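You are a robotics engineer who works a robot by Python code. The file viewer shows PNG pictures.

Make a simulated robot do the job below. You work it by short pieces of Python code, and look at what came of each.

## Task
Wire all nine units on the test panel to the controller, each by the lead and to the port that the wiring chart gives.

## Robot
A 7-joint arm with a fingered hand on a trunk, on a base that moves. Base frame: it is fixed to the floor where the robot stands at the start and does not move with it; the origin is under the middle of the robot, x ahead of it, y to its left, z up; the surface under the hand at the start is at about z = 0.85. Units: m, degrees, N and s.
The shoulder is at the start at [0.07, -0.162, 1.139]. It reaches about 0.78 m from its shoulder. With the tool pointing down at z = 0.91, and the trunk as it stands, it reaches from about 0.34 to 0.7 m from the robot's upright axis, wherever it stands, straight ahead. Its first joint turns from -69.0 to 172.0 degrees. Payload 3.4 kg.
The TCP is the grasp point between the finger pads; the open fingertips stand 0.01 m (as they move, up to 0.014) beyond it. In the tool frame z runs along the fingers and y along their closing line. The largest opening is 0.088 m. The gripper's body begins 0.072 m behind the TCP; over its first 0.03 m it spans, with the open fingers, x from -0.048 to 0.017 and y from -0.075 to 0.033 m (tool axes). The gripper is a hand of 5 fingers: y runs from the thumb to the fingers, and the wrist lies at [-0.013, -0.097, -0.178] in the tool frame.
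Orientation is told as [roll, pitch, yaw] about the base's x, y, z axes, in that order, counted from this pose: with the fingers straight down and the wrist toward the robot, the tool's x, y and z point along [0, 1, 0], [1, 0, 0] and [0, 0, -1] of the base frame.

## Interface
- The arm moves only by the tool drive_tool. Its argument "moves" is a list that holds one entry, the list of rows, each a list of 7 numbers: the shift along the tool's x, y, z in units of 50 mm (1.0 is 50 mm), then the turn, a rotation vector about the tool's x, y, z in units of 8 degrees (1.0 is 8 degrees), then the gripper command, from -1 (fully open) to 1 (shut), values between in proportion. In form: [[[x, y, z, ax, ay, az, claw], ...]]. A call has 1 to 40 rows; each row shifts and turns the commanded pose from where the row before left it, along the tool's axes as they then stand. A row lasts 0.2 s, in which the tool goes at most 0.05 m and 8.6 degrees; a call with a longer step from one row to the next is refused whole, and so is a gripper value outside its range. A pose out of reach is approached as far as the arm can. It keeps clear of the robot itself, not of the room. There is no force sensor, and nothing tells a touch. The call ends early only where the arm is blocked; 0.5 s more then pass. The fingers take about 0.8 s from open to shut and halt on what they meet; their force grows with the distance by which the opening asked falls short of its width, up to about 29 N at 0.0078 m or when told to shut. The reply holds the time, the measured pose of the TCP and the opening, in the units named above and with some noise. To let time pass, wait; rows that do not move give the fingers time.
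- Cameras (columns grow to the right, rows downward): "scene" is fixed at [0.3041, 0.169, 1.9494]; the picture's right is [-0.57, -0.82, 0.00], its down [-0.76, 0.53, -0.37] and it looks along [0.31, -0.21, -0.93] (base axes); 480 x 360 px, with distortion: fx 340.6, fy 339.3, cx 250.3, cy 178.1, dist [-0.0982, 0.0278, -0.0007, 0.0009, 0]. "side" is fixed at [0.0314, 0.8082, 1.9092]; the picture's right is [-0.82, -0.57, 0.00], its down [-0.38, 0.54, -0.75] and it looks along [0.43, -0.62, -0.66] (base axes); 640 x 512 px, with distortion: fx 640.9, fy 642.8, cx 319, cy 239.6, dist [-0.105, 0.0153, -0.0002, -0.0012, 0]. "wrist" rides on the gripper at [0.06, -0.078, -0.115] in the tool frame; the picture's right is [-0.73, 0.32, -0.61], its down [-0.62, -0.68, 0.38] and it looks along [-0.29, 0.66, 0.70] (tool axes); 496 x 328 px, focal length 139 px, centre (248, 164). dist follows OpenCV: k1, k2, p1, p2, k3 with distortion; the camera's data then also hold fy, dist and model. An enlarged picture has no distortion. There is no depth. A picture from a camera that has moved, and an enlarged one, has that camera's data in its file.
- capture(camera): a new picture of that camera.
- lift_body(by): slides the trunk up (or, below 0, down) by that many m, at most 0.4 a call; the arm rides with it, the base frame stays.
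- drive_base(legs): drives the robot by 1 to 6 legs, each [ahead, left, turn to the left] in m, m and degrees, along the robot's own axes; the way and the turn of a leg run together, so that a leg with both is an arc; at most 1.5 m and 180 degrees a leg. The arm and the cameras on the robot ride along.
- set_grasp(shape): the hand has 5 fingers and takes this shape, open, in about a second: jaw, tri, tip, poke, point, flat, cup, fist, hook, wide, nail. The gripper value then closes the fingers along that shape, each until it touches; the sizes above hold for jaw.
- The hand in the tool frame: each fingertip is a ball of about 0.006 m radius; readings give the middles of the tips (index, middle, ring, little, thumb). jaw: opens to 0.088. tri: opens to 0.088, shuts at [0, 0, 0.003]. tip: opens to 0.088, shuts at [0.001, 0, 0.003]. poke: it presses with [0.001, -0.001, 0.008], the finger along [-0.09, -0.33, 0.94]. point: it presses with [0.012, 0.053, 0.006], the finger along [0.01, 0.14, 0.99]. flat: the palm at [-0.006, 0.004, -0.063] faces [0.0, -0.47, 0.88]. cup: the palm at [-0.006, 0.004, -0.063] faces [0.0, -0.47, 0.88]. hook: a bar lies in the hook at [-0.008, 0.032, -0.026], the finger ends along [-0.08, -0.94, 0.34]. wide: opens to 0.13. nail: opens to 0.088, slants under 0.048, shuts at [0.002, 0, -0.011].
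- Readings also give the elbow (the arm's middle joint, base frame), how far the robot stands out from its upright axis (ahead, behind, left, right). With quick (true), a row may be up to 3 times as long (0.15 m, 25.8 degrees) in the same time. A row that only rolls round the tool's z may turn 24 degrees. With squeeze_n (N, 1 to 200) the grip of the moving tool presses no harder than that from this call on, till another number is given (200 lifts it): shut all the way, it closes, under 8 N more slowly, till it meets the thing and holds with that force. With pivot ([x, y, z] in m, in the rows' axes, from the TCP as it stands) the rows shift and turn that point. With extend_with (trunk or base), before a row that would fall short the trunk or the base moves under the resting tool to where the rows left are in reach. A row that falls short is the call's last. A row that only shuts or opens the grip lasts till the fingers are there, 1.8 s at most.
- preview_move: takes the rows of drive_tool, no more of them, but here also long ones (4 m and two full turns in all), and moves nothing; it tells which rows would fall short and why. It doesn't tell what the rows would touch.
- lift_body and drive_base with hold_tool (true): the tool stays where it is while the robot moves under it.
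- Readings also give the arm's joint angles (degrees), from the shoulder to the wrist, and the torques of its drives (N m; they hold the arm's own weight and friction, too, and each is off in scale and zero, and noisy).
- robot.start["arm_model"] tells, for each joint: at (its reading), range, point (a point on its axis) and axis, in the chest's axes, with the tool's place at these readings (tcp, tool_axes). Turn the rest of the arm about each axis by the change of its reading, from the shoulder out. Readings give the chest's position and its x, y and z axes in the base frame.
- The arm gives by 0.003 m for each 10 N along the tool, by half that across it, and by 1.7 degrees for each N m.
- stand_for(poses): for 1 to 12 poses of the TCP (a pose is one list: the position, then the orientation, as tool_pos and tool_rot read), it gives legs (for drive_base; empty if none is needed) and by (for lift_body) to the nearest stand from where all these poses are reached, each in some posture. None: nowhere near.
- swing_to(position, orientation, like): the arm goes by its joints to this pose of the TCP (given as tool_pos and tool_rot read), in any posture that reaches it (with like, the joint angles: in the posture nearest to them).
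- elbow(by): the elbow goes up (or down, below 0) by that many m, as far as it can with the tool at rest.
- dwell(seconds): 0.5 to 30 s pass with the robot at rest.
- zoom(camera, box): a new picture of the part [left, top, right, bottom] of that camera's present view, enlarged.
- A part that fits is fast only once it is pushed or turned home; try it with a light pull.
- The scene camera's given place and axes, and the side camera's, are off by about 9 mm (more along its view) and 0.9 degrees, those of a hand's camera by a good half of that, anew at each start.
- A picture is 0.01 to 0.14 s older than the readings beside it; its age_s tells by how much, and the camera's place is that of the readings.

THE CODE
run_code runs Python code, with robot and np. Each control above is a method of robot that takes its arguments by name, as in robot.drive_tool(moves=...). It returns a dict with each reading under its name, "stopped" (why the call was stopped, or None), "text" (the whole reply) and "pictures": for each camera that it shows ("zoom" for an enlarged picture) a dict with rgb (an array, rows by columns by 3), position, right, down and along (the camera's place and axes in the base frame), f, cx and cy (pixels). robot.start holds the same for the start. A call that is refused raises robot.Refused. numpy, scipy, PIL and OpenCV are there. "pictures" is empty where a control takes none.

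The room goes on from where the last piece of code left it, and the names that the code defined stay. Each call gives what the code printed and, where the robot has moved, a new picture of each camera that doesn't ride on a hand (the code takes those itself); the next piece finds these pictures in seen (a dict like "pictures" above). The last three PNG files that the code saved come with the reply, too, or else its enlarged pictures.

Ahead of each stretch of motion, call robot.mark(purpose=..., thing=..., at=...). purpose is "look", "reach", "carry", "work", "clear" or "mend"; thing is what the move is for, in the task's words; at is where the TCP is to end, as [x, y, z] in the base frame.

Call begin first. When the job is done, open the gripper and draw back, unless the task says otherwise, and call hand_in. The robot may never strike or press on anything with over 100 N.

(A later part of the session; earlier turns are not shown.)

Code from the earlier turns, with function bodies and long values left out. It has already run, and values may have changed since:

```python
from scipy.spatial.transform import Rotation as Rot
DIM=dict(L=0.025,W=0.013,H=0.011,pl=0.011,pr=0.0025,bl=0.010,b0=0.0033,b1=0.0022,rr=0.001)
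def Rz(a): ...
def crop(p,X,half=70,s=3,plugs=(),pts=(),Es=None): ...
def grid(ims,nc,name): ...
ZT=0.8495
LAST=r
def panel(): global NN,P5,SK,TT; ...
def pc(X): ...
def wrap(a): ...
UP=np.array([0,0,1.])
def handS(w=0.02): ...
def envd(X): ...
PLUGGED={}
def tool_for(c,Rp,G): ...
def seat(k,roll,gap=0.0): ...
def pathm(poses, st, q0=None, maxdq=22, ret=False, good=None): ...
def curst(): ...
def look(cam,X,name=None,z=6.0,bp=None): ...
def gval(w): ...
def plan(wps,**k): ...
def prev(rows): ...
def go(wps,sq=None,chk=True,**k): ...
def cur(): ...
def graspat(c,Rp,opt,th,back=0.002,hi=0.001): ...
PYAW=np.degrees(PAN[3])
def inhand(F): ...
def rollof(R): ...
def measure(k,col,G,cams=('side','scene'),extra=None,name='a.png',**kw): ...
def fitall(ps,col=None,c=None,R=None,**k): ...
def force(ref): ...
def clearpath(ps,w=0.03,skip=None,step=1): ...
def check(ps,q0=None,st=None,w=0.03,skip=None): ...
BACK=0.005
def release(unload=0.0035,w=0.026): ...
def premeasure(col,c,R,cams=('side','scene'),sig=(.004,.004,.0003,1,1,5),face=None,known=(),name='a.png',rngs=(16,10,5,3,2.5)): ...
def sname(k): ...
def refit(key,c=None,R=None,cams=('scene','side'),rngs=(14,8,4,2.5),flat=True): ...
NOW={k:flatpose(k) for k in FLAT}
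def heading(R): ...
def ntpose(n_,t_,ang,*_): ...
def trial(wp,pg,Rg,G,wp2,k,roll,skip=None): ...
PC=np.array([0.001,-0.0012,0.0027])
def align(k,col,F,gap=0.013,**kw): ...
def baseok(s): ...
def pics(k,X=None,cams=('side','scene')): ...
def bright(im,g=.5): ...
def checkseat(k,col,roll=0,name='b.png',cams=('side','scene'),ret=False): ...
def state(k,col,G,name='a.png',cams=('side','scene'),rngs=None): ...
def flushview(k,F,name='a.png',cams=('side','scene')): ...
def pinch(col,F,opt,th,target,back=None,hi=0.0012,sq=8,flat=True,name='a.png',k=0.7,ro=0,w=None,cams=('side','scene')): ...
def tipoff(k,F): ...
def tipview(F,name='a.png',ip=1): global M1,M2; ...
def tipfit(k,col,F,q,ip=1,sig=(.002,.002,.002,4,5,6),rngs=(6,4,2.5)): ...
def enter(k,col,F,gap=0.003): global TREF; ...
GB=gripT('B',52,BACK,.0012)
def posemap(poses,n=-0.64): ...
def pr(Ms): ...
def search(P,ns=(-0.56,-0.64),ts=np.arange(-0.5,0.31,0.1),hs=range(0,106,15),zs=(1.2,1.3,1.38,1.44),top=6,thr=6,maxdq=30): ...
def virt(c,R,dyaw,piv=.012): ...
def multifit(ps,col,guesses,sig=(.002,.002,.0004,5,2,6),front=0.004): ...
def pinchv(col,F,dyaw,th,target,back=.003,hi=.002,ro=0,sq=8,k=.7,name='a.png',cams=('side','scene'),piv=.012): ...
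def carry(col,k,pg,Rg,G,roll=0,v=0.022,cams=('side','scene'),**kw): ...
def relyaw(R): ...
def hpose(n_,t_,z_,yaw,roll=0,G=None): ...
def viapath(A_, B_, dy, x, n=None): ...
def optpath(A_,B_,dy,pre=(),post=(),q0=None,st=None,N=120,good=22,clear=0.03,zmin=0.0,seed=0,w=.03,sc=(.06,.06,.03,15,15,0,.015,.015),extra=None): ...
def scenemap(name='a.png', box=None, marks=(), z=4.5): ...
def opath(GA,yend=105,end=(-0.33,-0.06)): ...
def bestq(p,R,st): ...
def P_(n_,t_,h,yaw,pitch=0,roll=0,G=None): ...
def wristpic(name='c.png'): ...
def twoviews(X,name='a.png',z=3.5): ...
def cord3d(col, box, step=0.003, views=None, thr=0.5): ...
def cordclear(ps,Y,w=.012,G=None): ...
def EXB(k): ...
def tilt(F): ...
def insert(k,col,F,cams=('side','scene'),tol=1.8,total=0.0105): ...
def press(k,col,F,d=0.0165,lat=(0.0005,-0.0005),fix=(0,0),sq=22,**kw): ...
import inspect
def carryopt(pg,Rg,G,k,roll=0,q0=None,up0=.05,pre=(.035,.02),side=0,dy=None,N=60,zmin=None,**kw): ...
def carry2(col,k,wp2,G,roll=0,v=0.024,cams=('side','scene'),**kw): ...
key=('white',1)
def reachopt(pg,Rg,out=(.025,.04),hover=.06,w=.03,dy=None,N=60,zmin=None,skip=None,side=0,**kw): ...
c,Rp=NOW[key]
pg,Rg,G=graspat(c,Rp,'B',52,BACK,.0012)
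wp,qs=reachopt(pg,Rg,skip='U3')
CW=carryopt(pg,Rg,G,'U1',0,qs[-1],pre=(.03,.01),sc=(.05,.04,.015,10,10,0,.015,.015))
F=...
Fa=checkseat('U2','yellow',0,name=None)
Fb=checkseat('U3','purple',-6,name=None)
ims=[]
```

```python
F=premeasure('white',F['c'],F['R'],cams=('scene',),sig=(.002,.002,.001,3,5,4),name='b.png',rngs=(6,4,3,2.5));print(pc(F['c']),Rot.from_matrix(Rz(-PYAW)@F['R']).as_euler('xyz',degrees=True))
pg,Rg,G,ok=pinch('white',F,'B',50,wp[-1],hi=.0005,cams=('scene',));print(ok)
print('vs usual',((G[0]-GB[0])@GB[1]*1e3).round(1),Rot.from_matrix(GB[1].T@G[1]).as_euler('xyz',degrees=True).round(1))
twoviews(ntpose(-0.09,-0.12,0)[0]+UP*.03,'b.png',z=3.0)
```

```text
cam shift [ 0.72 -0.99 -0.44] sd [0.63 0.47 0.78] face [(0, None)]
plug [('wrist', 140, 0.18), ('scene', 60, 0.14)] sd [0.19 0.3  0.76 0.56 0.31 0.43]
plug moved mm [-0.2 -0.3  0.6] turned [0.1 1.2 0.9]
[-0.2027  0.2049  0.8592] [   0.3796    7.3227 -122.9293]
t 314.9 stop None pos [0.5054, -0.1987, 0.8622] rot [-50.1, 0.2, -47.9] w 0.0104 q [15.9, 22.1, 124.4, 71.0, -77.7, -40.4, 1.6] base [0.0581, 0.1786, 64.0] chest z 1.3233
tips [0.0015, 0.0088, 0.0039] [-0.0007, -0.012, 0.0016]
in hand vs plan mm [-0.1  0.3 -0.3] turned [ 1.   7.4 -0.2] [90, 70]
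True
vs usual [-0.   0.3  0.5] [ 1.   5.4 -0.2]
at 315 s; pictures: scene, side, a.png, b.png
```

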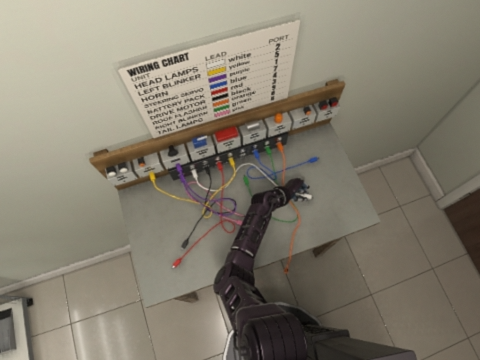

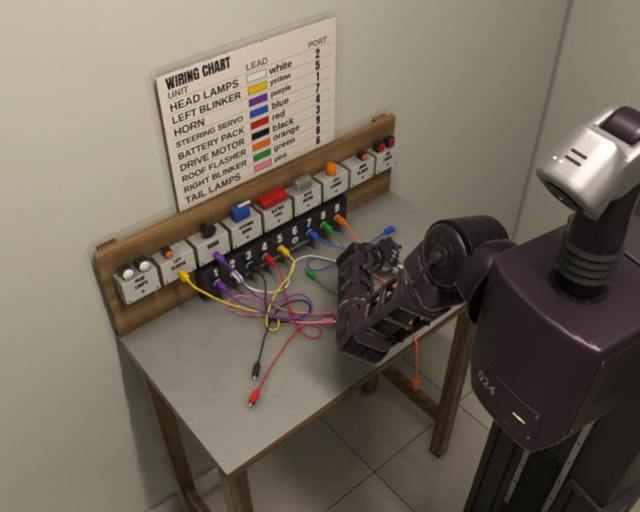

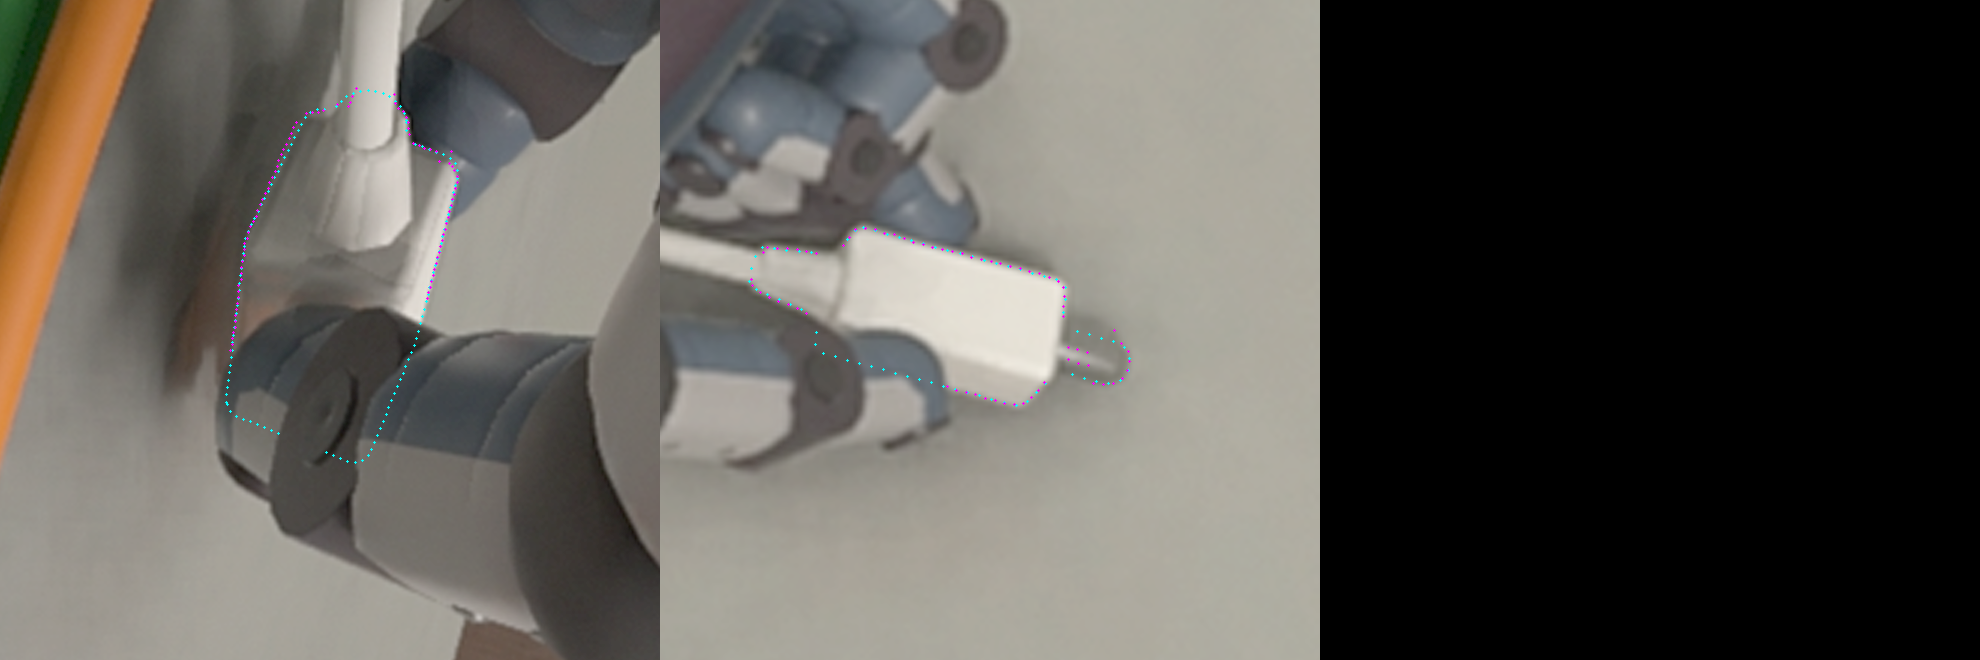

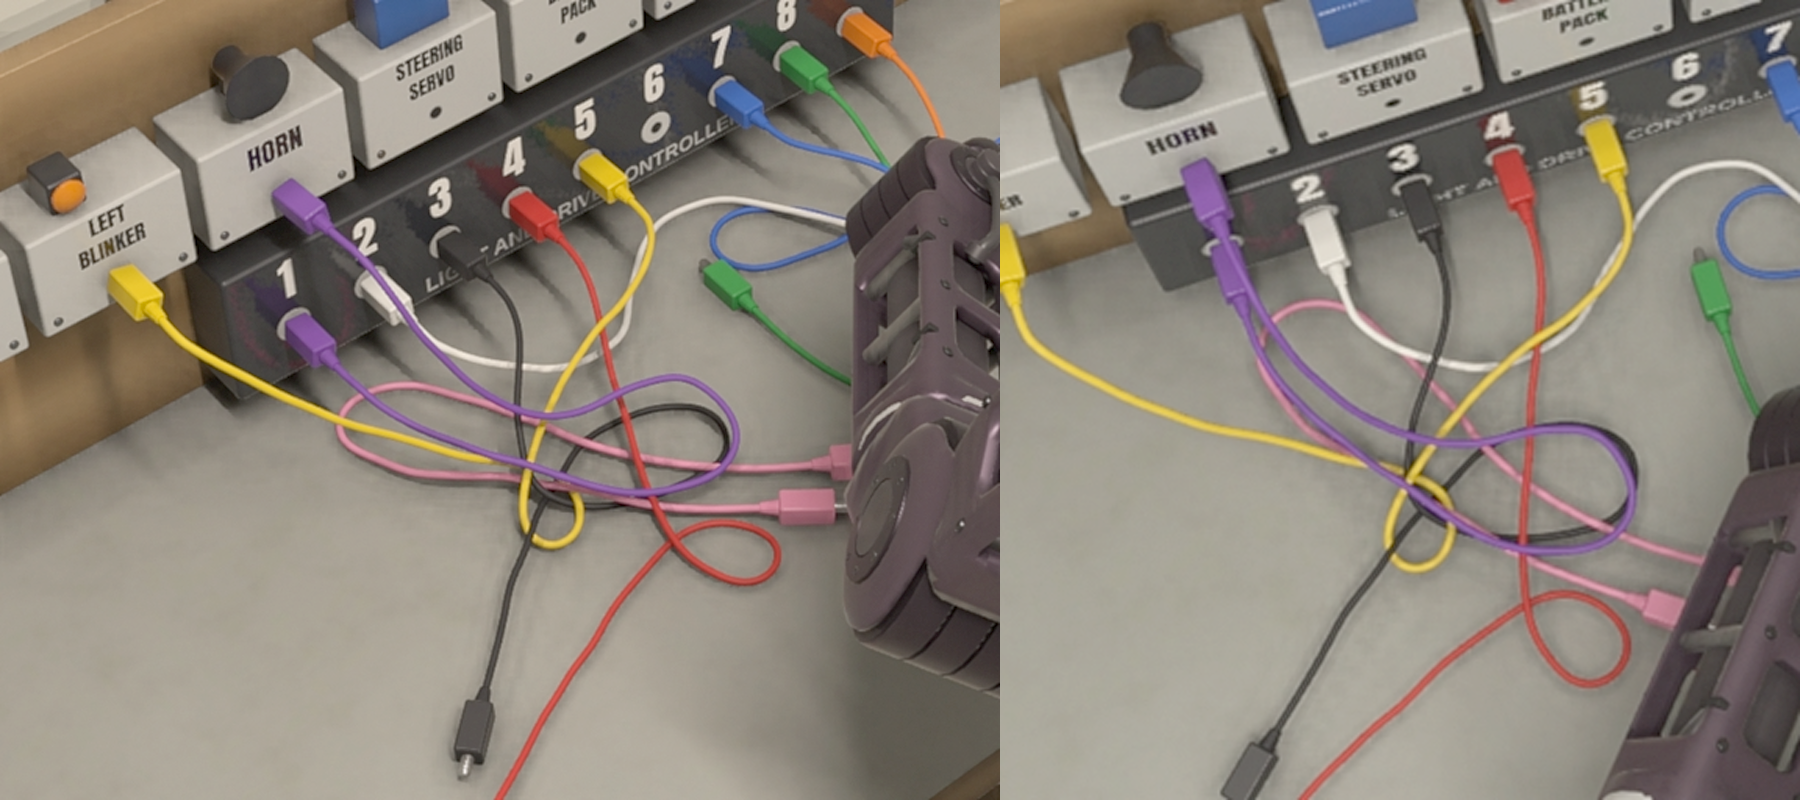

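```python
Yp=cord3d('purple',(-0.17,-0.02,-0.2,-0.05,0.87,1.0));Yy=cord3d('yellow',(-0.17,-0.02,-0.28,-0.08,0.87,1.0));Y=np.vstack([Yp,Yy]);print(len(Yp),len(Yy))
def mk(pts,G):return [hpose(n_,t_,z_,yw,0,G) for n_,t_,z_,yw in pts]
best=[]
for sh in (0,10,20,30,-10):
  for dn in (0,-.015):
    pts=[(-0.16+dn,0.14,0.945,-100+sh*.5),(-0.125+dn,0.06,0.98,-72+sh),(-0.108+dn,-0.02,1.0,-45+sh),(-0.10+dn,-0.10,1.012,min(0,-22+sh*.7)),(-0.092+dn,-0.18,1.016,min(0,-6+sh*.2)),(-0.085,-0.25,1.014,0)]
    wa=[(pg+UP*.04,Rg)]+mk(pts,G);wb=mk([(-0.072,-0.315,1.003,0),(-0.05,-0.3434,0.990,0)],G)+[tool_for(*seat('U1',0,.019),G)]
    ps,rows=plan(wa+wb,v=.024);m=pathm([(a,b) for a,b,g in ps],curst(),q0=np.array(LAST['joint angles']),maxdq=25)
    print(sh,dn,round(m),np.round(clearpath(ps[4:],.012),3),cordclear(ps,Y,G=G),prev(rows)[:50])
```

```text
1756 2490
0 0 18 [ 0.03  5.   25.  ] (np.float64(0.0112), 27, 23) every row is in reach
0 -0.015 10 [ 0.03  5.   25.  ] (np.float64(0.0114), 27, 23) every row is in reach
10 0 16 [ 0.03  5.   26.  ] (np.float64(0.0112), 27, 24) every row is in reach
10 -0.015 8 [ 0.03  5.   26.  ] (np.float64(0.0113), 27, 24) every row is in reach
20 0 16 [ 0.03  5.   27.  ] (np.float64(0.0112), 27, 25) every row is in reach
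20 -0.015 9 [ 0.03  5.   28.  ] (np.float64(0.0116), 27, 26) every row is in reach
30 0 14 [ 0.03  5.   29.  ] (np.float64(0.0113), 27, 27) every row is in reach
30 -0.015 9 [ 0.03  5.   29.  ] (np.float64(0.0113), 27, 27) every row is in reach
-10 0 18 [ 0.03  5.   25.  ] (np.float64(0.0112), 27, 23) every row is in reach
-10 -0.015 13 [ 0.03  5.   25.  ] (np.float64(0.0113), 27, 23) every row is in reach
at 315 s; pictures: scene, side, 1822_zoom.png, 1823_zoom.png, 1824_zoom.png
```

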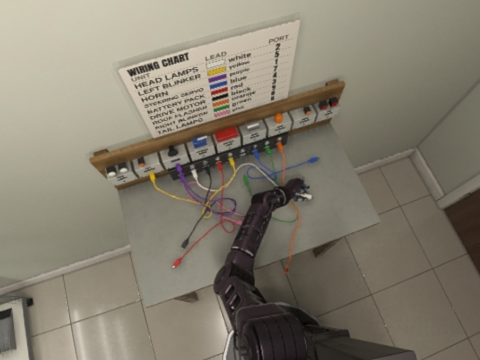

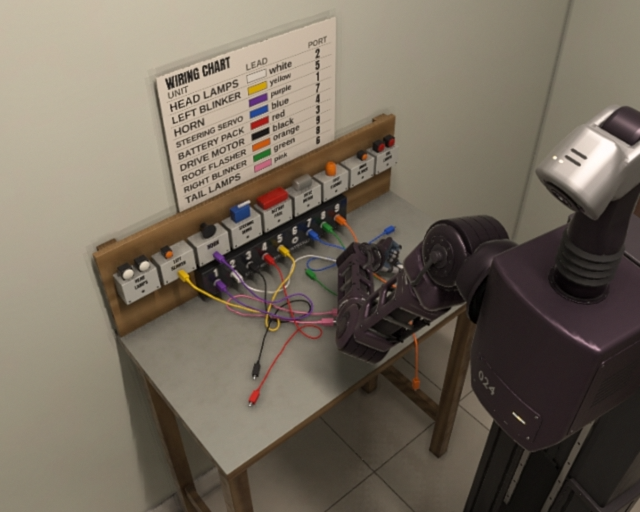

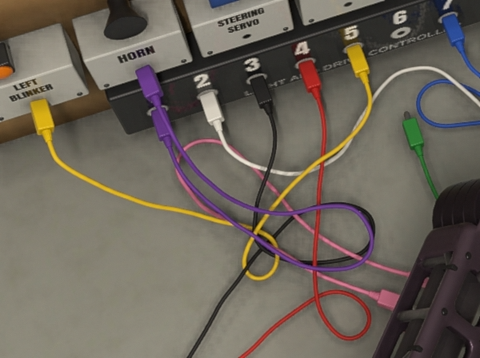

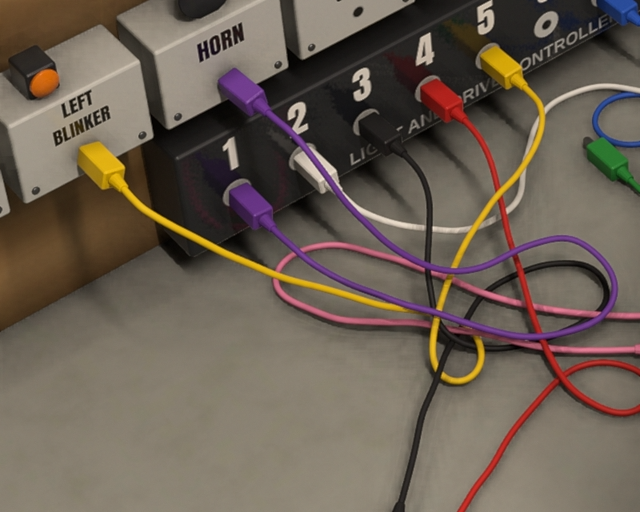

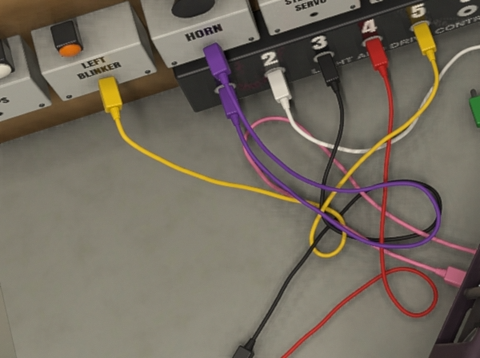

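```python
pts=[(-0.16,0.14,0.945,-100),(-0.125,0.06,0.98,-72),(-0.108,-0.02,1.0,-45),(-0.10,-0.10,1.012,-22),(-0.092,-0.18,1.018,-6),(-0.085,-0.25,1.018,0)]
wa=[(pg+UP*.04,Rg)]+mk(pts,G)
robot.mark(purpose='carry',thing='plug of the white lead to %s'%sname('U1'),at=[float(a) for a in tool_for(*seat('U1',0),G)[0]])
go(wa,v=.024)
twoviews(ntpose(-0.09,-0.12,0)[0]+UP*.03,'b.png',z=3.0);wristpic('c.png')
```

```text
t 320.3 stop None pos [0.7266, 0.2088, 1.021] rot [-57.8, 0.8, 74.7] w 0.0106 q [-7.6, 15.6, 58.2, 108.6, 30.5, -54.1, -83.9] base [0.0581, 0.1786, 64.0] chest z 1.3237
err n,t,z mm [-0.08 -1.79  0.42] rot [ 0.07 -0.39 -0.27]
at 321 s; pictures: scene, side, b.png, c.png
```

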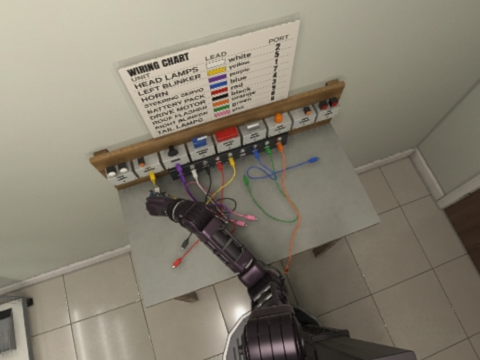

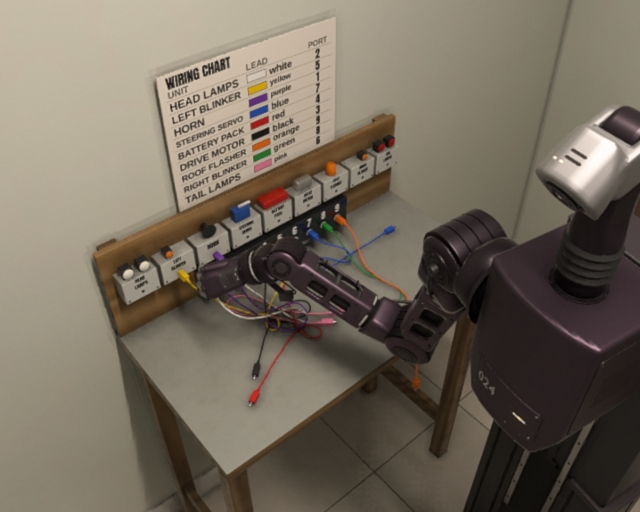

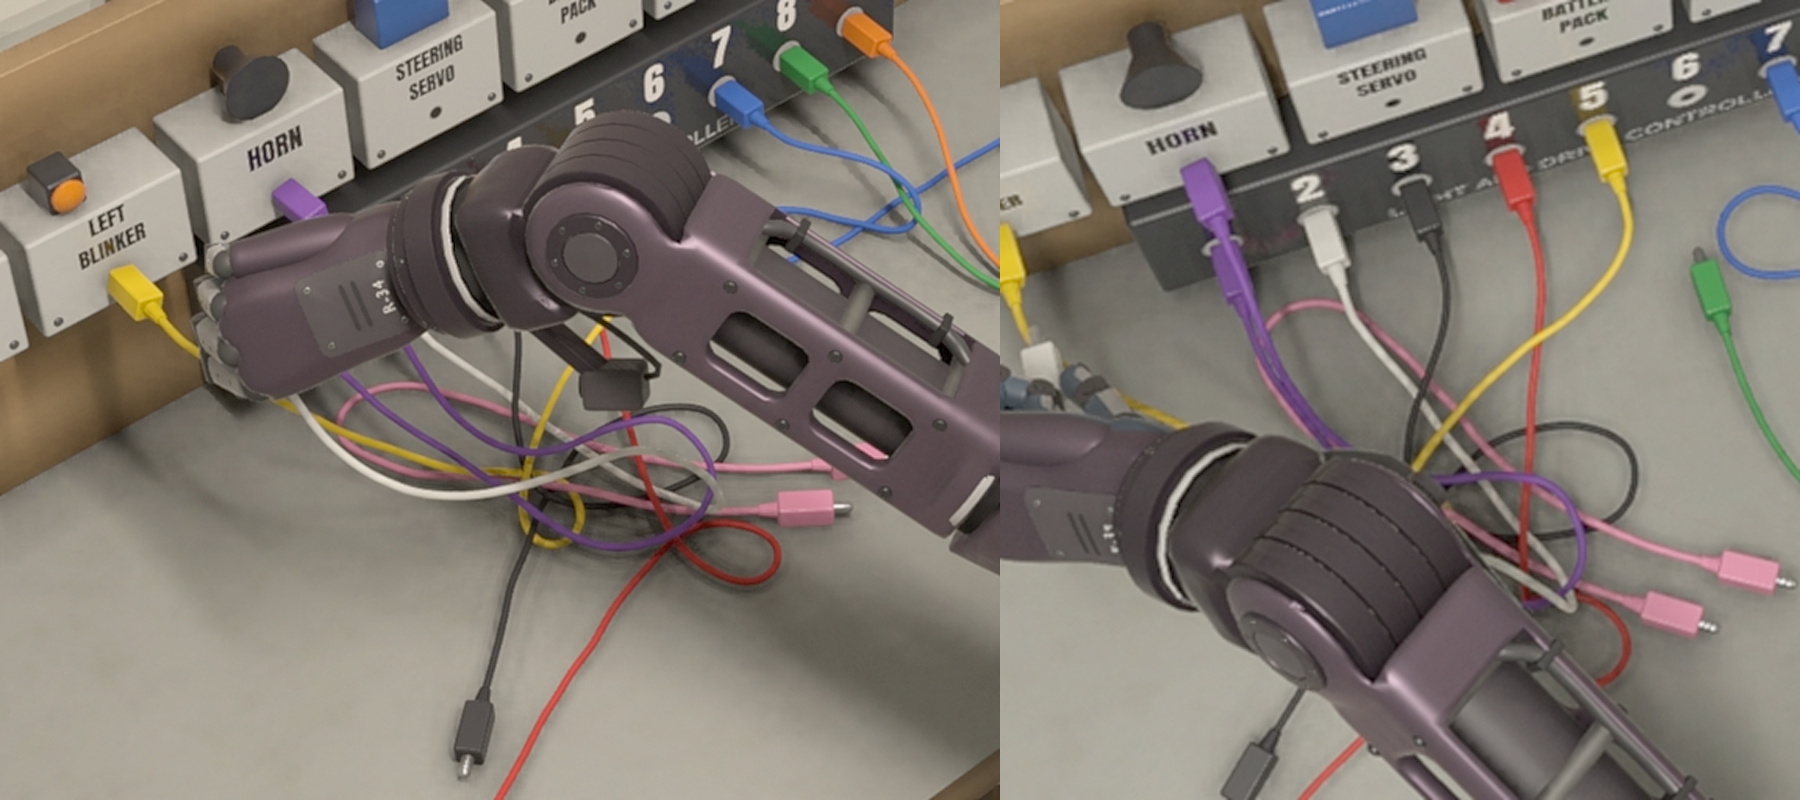

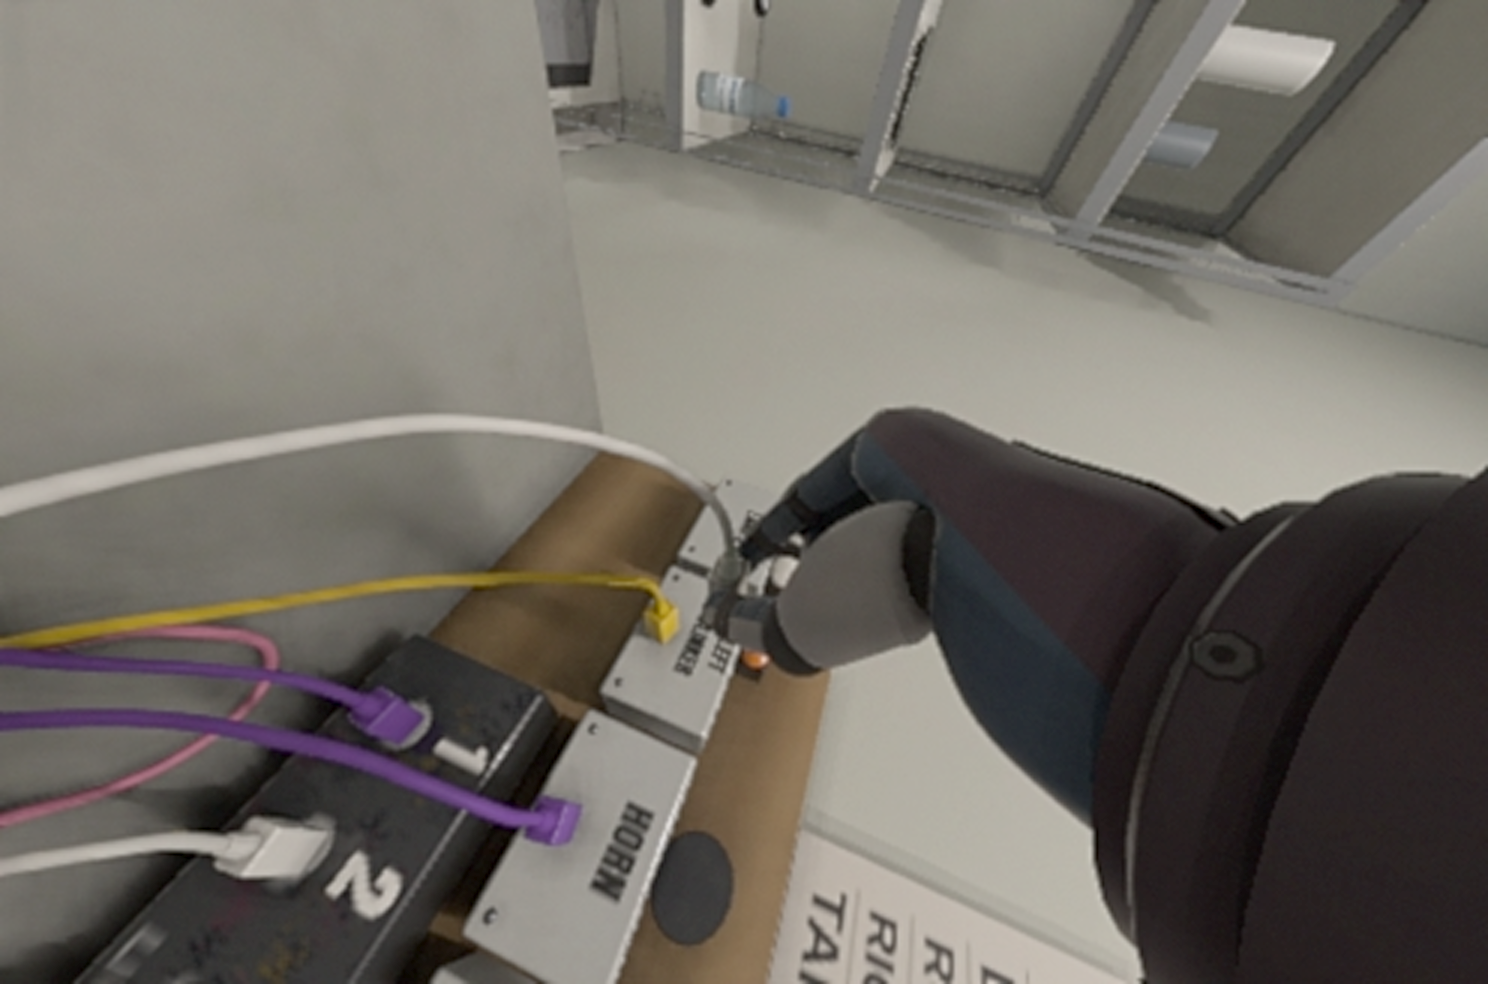

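```python
wb=mk([(-0.072,-0.315,1.005,0),(-0.05,-0.3434,0.990,0)],G)+[tool_for(*seat('U1',0,.019),G)]
if go(wb,v=.016):
    F=measure('U1','white',G,extra=EXB('U1'))
    twoviews(ntpose(-0.09,-0.15,0)[0]+UP*.03,'b.png',z=2.8)
```

```text
t 323.6 stop None pos [0.8015, 0.2833, 0.9881] rot [-57.5, 1.3, 75.3] w 0.0109 q [9.1, 22.3, 48.8, 83.1, 23.8, -43.6, -87.5] base [0.0581, 0.1786, 64.0] chest z 1.3253
err n,t,z mm [-0.84  0.31 -1.39] rot [-0.24 -0.05  0.22]
cam shift [ 0.75 -1.36  1.21] sd [0.23 0.28 0.25] face [(3, 0.39), (251, 0.27), (0, None)]
plug [('wrist', 71, 0.43), ('side', 21, 0.34), ('scene', 43, 0.27), ('wrist', 0, None), ('wrist', 0, None)] sd [0.16 0.11 0.14 0.78 0.52 0.54]
tip rel. socket n,t,z mm [-9.02  1.73  4.25] roll,pitch,yaw [-5.2 -8.3  0.9]
in hand moved mm [ 0.57 -0.07  0.9 ] turned [-5.1 -8.2  0.7] tips [0.0015, 0.0088, 0.0039] [-0.0001, -0.0111, 0.0023]
at 327 s; pictures: scene, side, a.png, b.png
```

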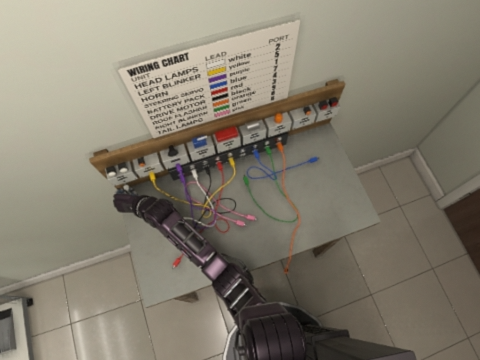

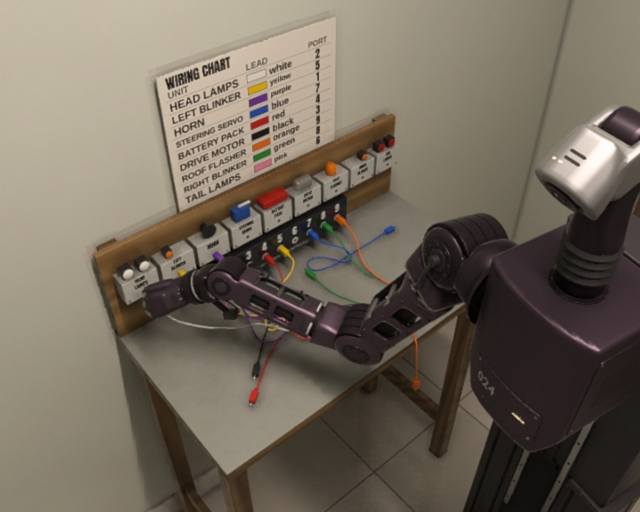

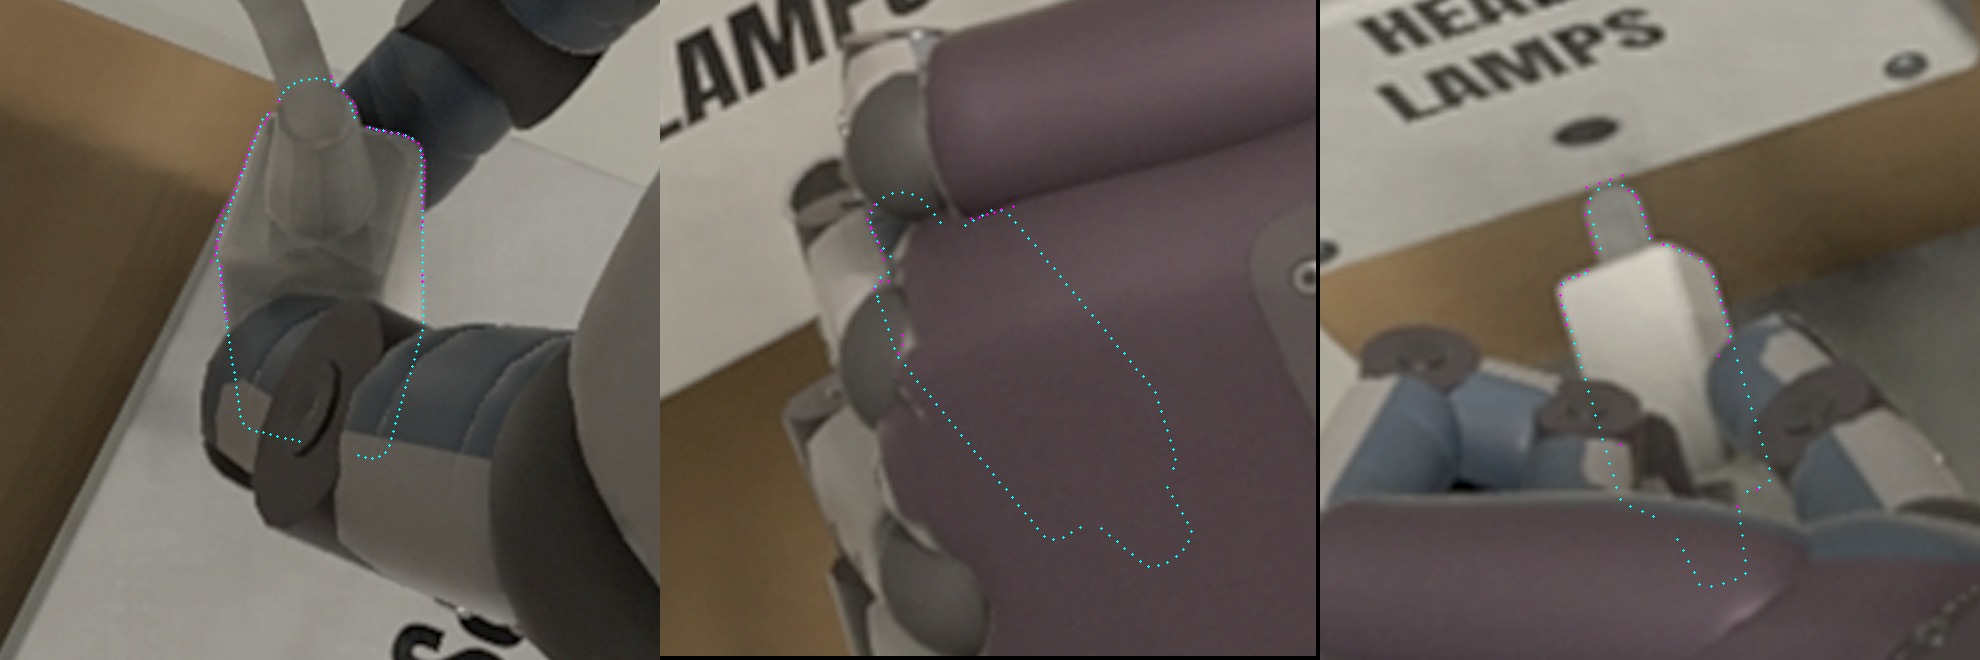

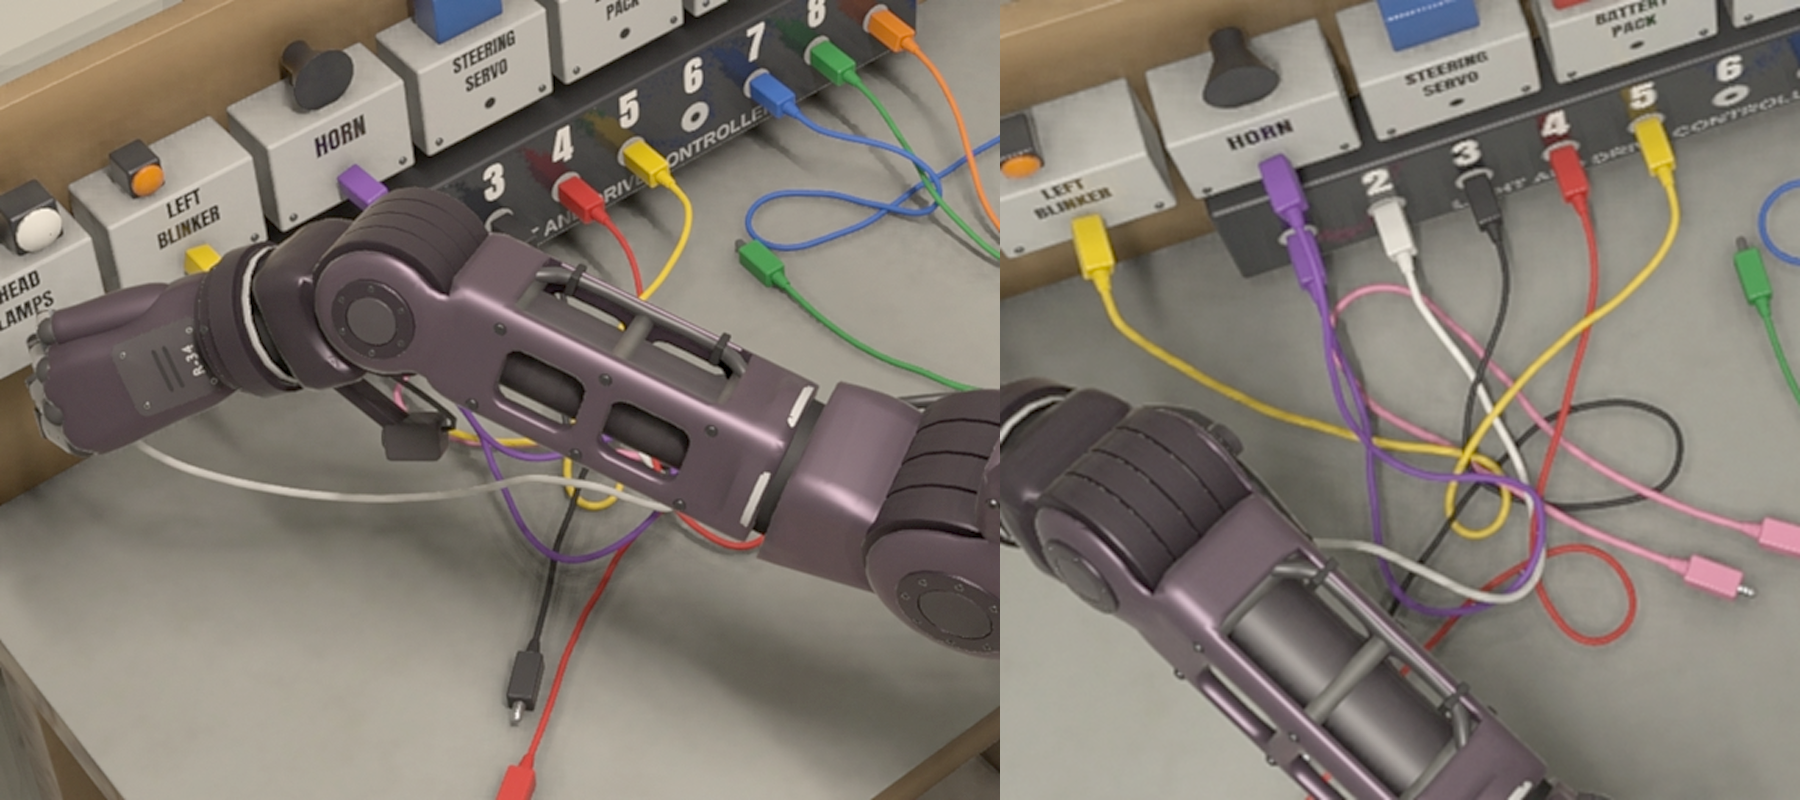

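```python
EX1=[SK['U1']+TT*.045+UP*.012,SK['U2']+UP*.015,SK['U3']+UP*.015]
F=measure('U1','white',inhand(F),cams=('scene',),extra=EX1,name='b.png')
G=inhand(F);print('vs usual',((G[0]-GB[0])@GB[1]*1e3).round(1),Rot.from_matrix(GB[1].T@G[1]).as_euler('xyz',degrees=True).round(1))
F=align('U1','white',F,gap=0.0135,cams=('scene',),extra=EX1)
```

```text
cam shift [ 1.01 -1.45  1.22] sd [0.23 0.26 0.24] face [(4, 0.53), (94, 0.23), (251, 0.24), (0, None)]
plug [('wrist', 75, 0.32), ('scene', 43, 0.19), ('wrist', 0, None), ('wrist', 0, None), ('wrist', 0, None)] sd [0.18 0.11 0.16 0.82 0.54 0.62]
tip rel. socket n,t,z mm [-9.19  1.75  5.21] roll,pitch,yaw [ -4.2 -10.6   1.3]
in hand moved mm [-0.27 -0.25  0.05] turned [ 1.1 -2.4  0.2] tips [0.0015, 0.0088, 0.0039] [-0.0001, -0.0111, 0.0023]
vs usual [ 0.3 -0.   1.4] [-3.  -5.1  0.8]
t 327.9 stop None pos [0.8065, 0.2832, 0.9897] rot [-46.6, 1.2, 74.1] w 0.0103 q [13.5, 26.5, 49.4, 79.2, 24.0, -54.8, -81.9] base [0.0581, 0.1786, 64.0] chest z 1.3253
cam shift [ 1.5  -1.65  0.01] sd [0.22 0.28 0.26] face [(0, None), (67, 0.16), (418, 0.33), (0, None)]
plug [('wrist', 80, 0.29), ('scene', 28, 0.14), ('wrist', 0, None), ('wrist', 0, None), ('wrist', 0, None)] sd [0.25 0.13 0.18 0.84 0.63 0.67]
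tip rel. socket n,t,z mm [-3.98  0.35  1.15] roll,pitch,yaw [-4.8 -0.9  1.1]
in hand moved mm [0.27 0.11 0.17] turned [-0.5 -1.4  1.1] tips [0.0015, 0.0088, 0.0039] [-0.0006, -0.0117, 0.002]
at 330 s; pictures: scene, side, b.png, a.png
```

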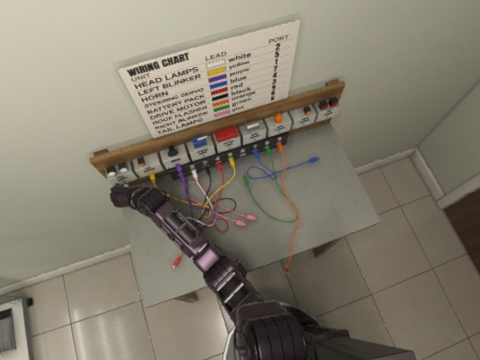

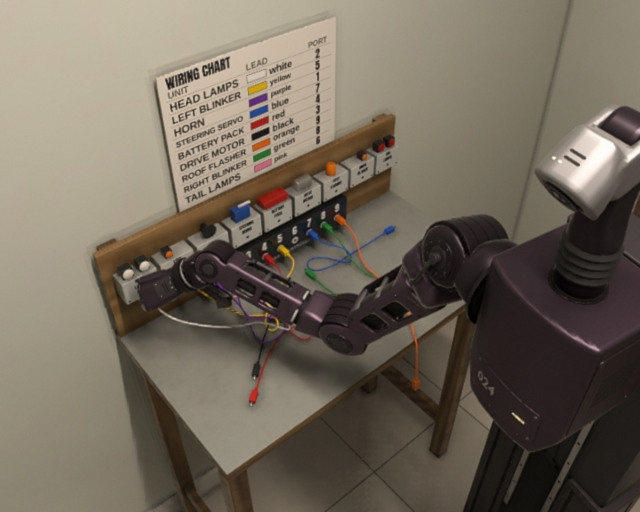

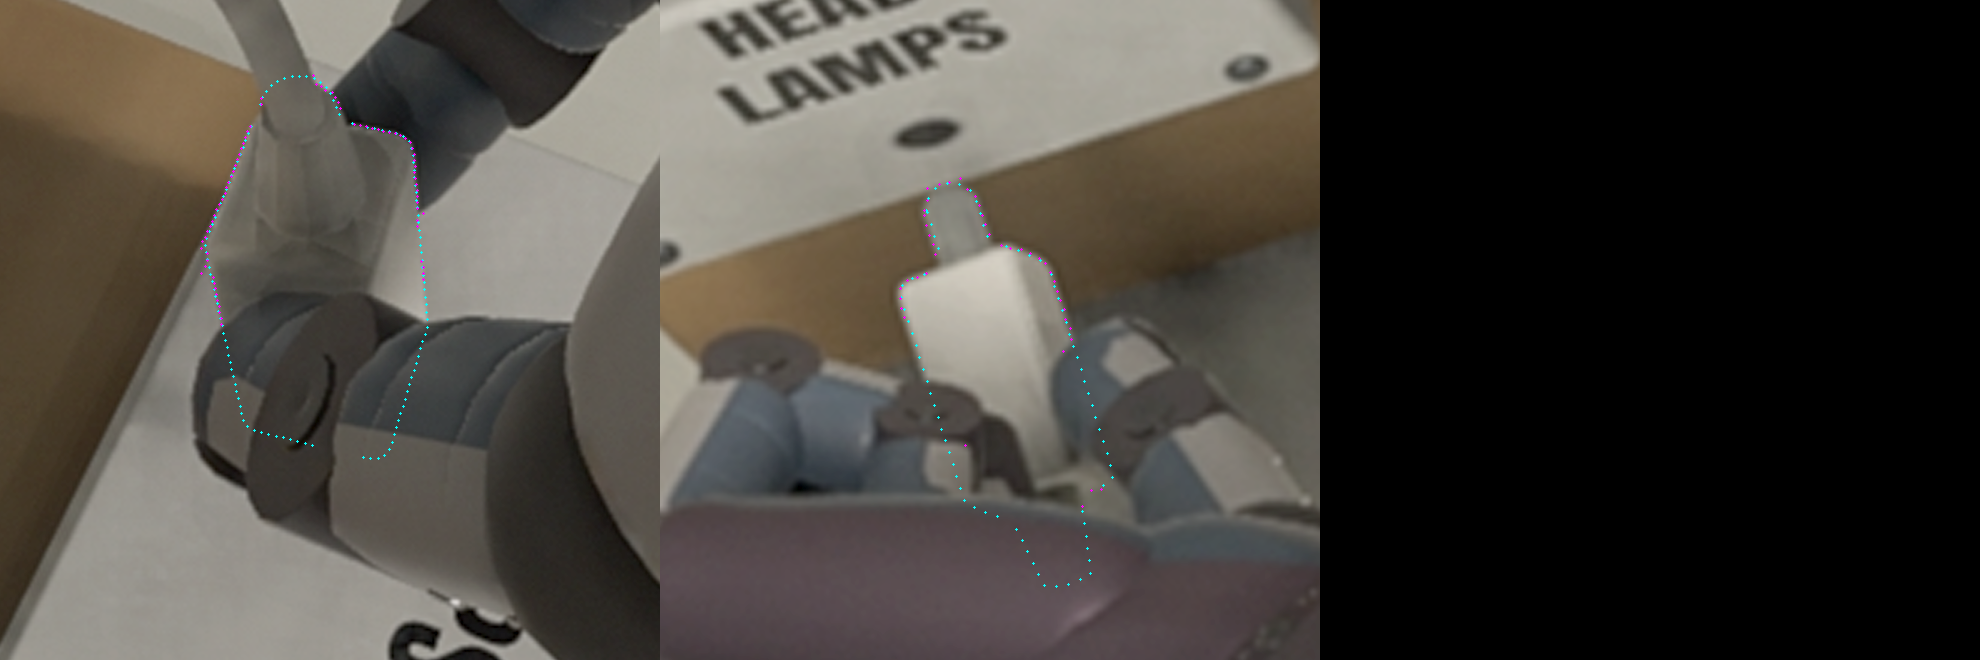

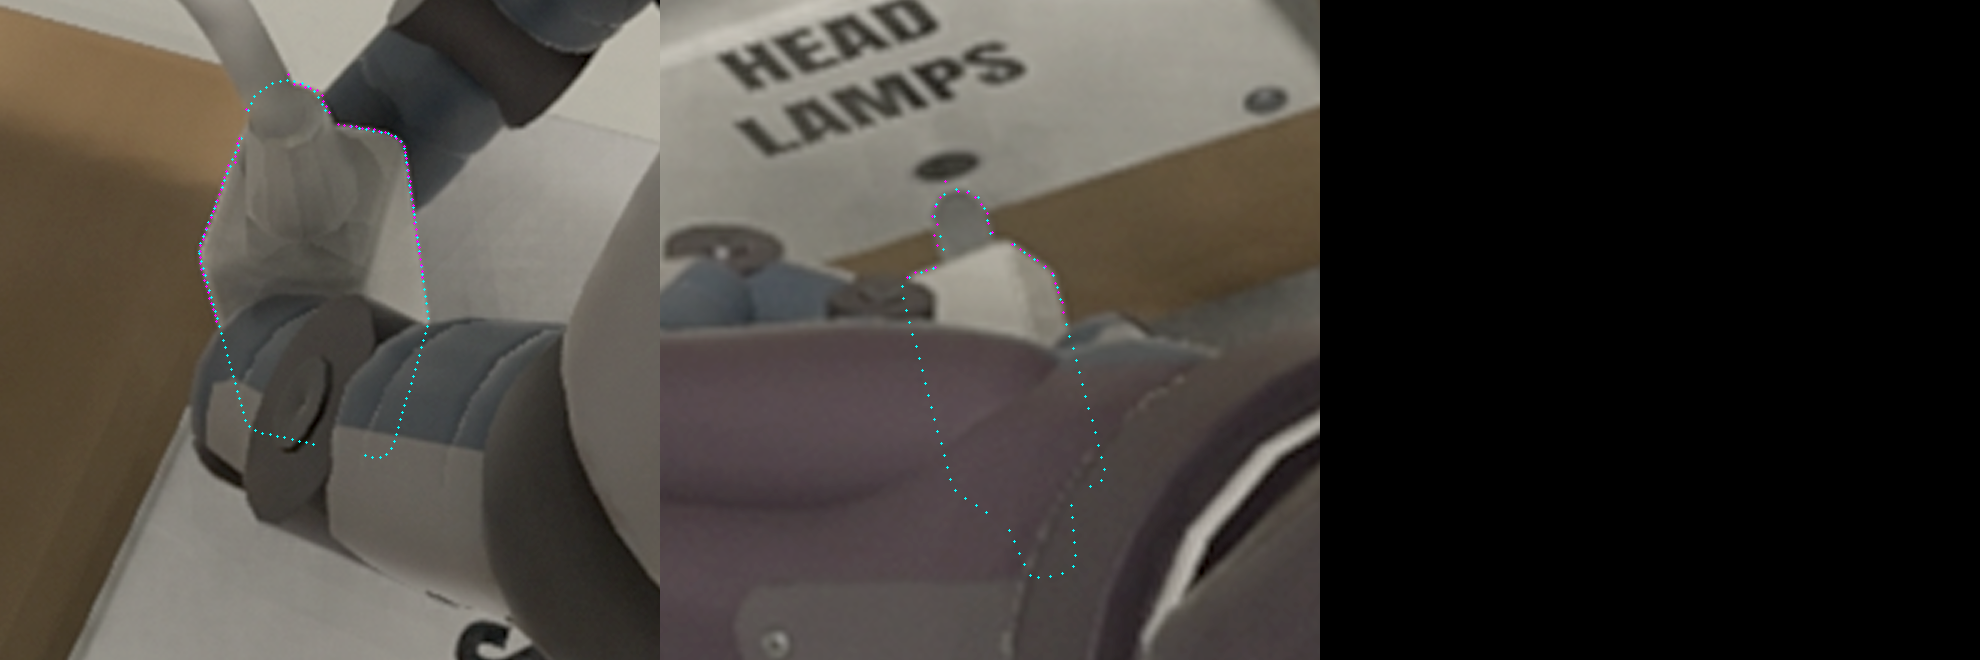

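```python
G=inhand(F);ro=rollof(F['R']);print('vs usual',((G[0]-GB[0])@GB[1]*1e3).round(1),Rot.from_matrix(GB[1].T@G[1]).as_euler('xyz',degrees=True).round(1))
for GG in (G,GB):
    p_,R_=tool_for(*seat('U1',ro),GG);H=handS(.011);X=p_+H[:,:3]@R_.T;print(((envd(X)-H[:,3])*1e3).round(0))
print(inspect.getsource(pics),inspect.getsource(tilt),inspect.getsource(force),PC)
G,ro=enter('U1','white',F);F=state('U1','white',G,cams=('scene',))
```

```text
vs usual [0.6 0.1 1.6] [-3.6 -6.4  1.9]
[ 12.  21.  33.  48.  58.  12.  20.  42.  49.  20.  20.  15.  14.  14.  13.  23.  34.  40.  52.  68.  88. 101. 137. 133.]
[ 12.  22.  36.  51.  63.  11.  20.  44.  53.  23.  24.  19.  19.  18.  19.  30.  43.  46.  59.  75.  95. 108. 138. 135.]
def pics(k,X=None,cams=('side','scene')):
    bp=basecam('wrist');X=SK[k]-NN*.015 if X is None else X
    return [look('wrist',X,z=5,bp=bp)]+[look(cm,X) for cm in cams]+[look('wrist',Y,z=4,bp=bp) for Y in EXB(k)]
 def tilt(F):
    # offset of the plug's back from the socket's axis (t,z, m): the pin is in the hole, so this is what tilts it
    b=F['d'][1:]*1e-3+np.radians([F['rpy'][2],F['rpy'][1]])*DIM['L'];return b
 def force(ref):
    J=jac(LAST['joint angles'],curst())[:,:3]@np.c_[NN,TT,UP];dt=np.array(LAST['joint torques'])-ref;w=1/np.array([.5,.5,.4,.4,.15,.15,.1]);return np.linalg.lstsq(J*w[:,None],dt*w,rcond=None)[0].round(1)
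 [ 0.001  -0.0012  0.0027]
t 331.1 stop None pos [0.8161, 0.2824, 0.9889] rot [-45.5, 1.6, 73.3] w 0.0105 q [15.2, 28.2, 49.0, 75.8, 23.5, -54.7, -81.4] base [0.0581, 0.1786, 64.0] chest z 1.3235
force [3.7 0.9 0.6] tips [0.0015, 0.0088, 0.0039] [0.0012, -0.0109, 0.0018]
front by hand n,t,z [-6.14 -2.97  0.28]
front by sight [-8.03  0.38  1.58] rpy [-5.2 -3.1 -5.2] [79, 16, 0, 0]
at 331 s; pictures: scene, side, a.png
```

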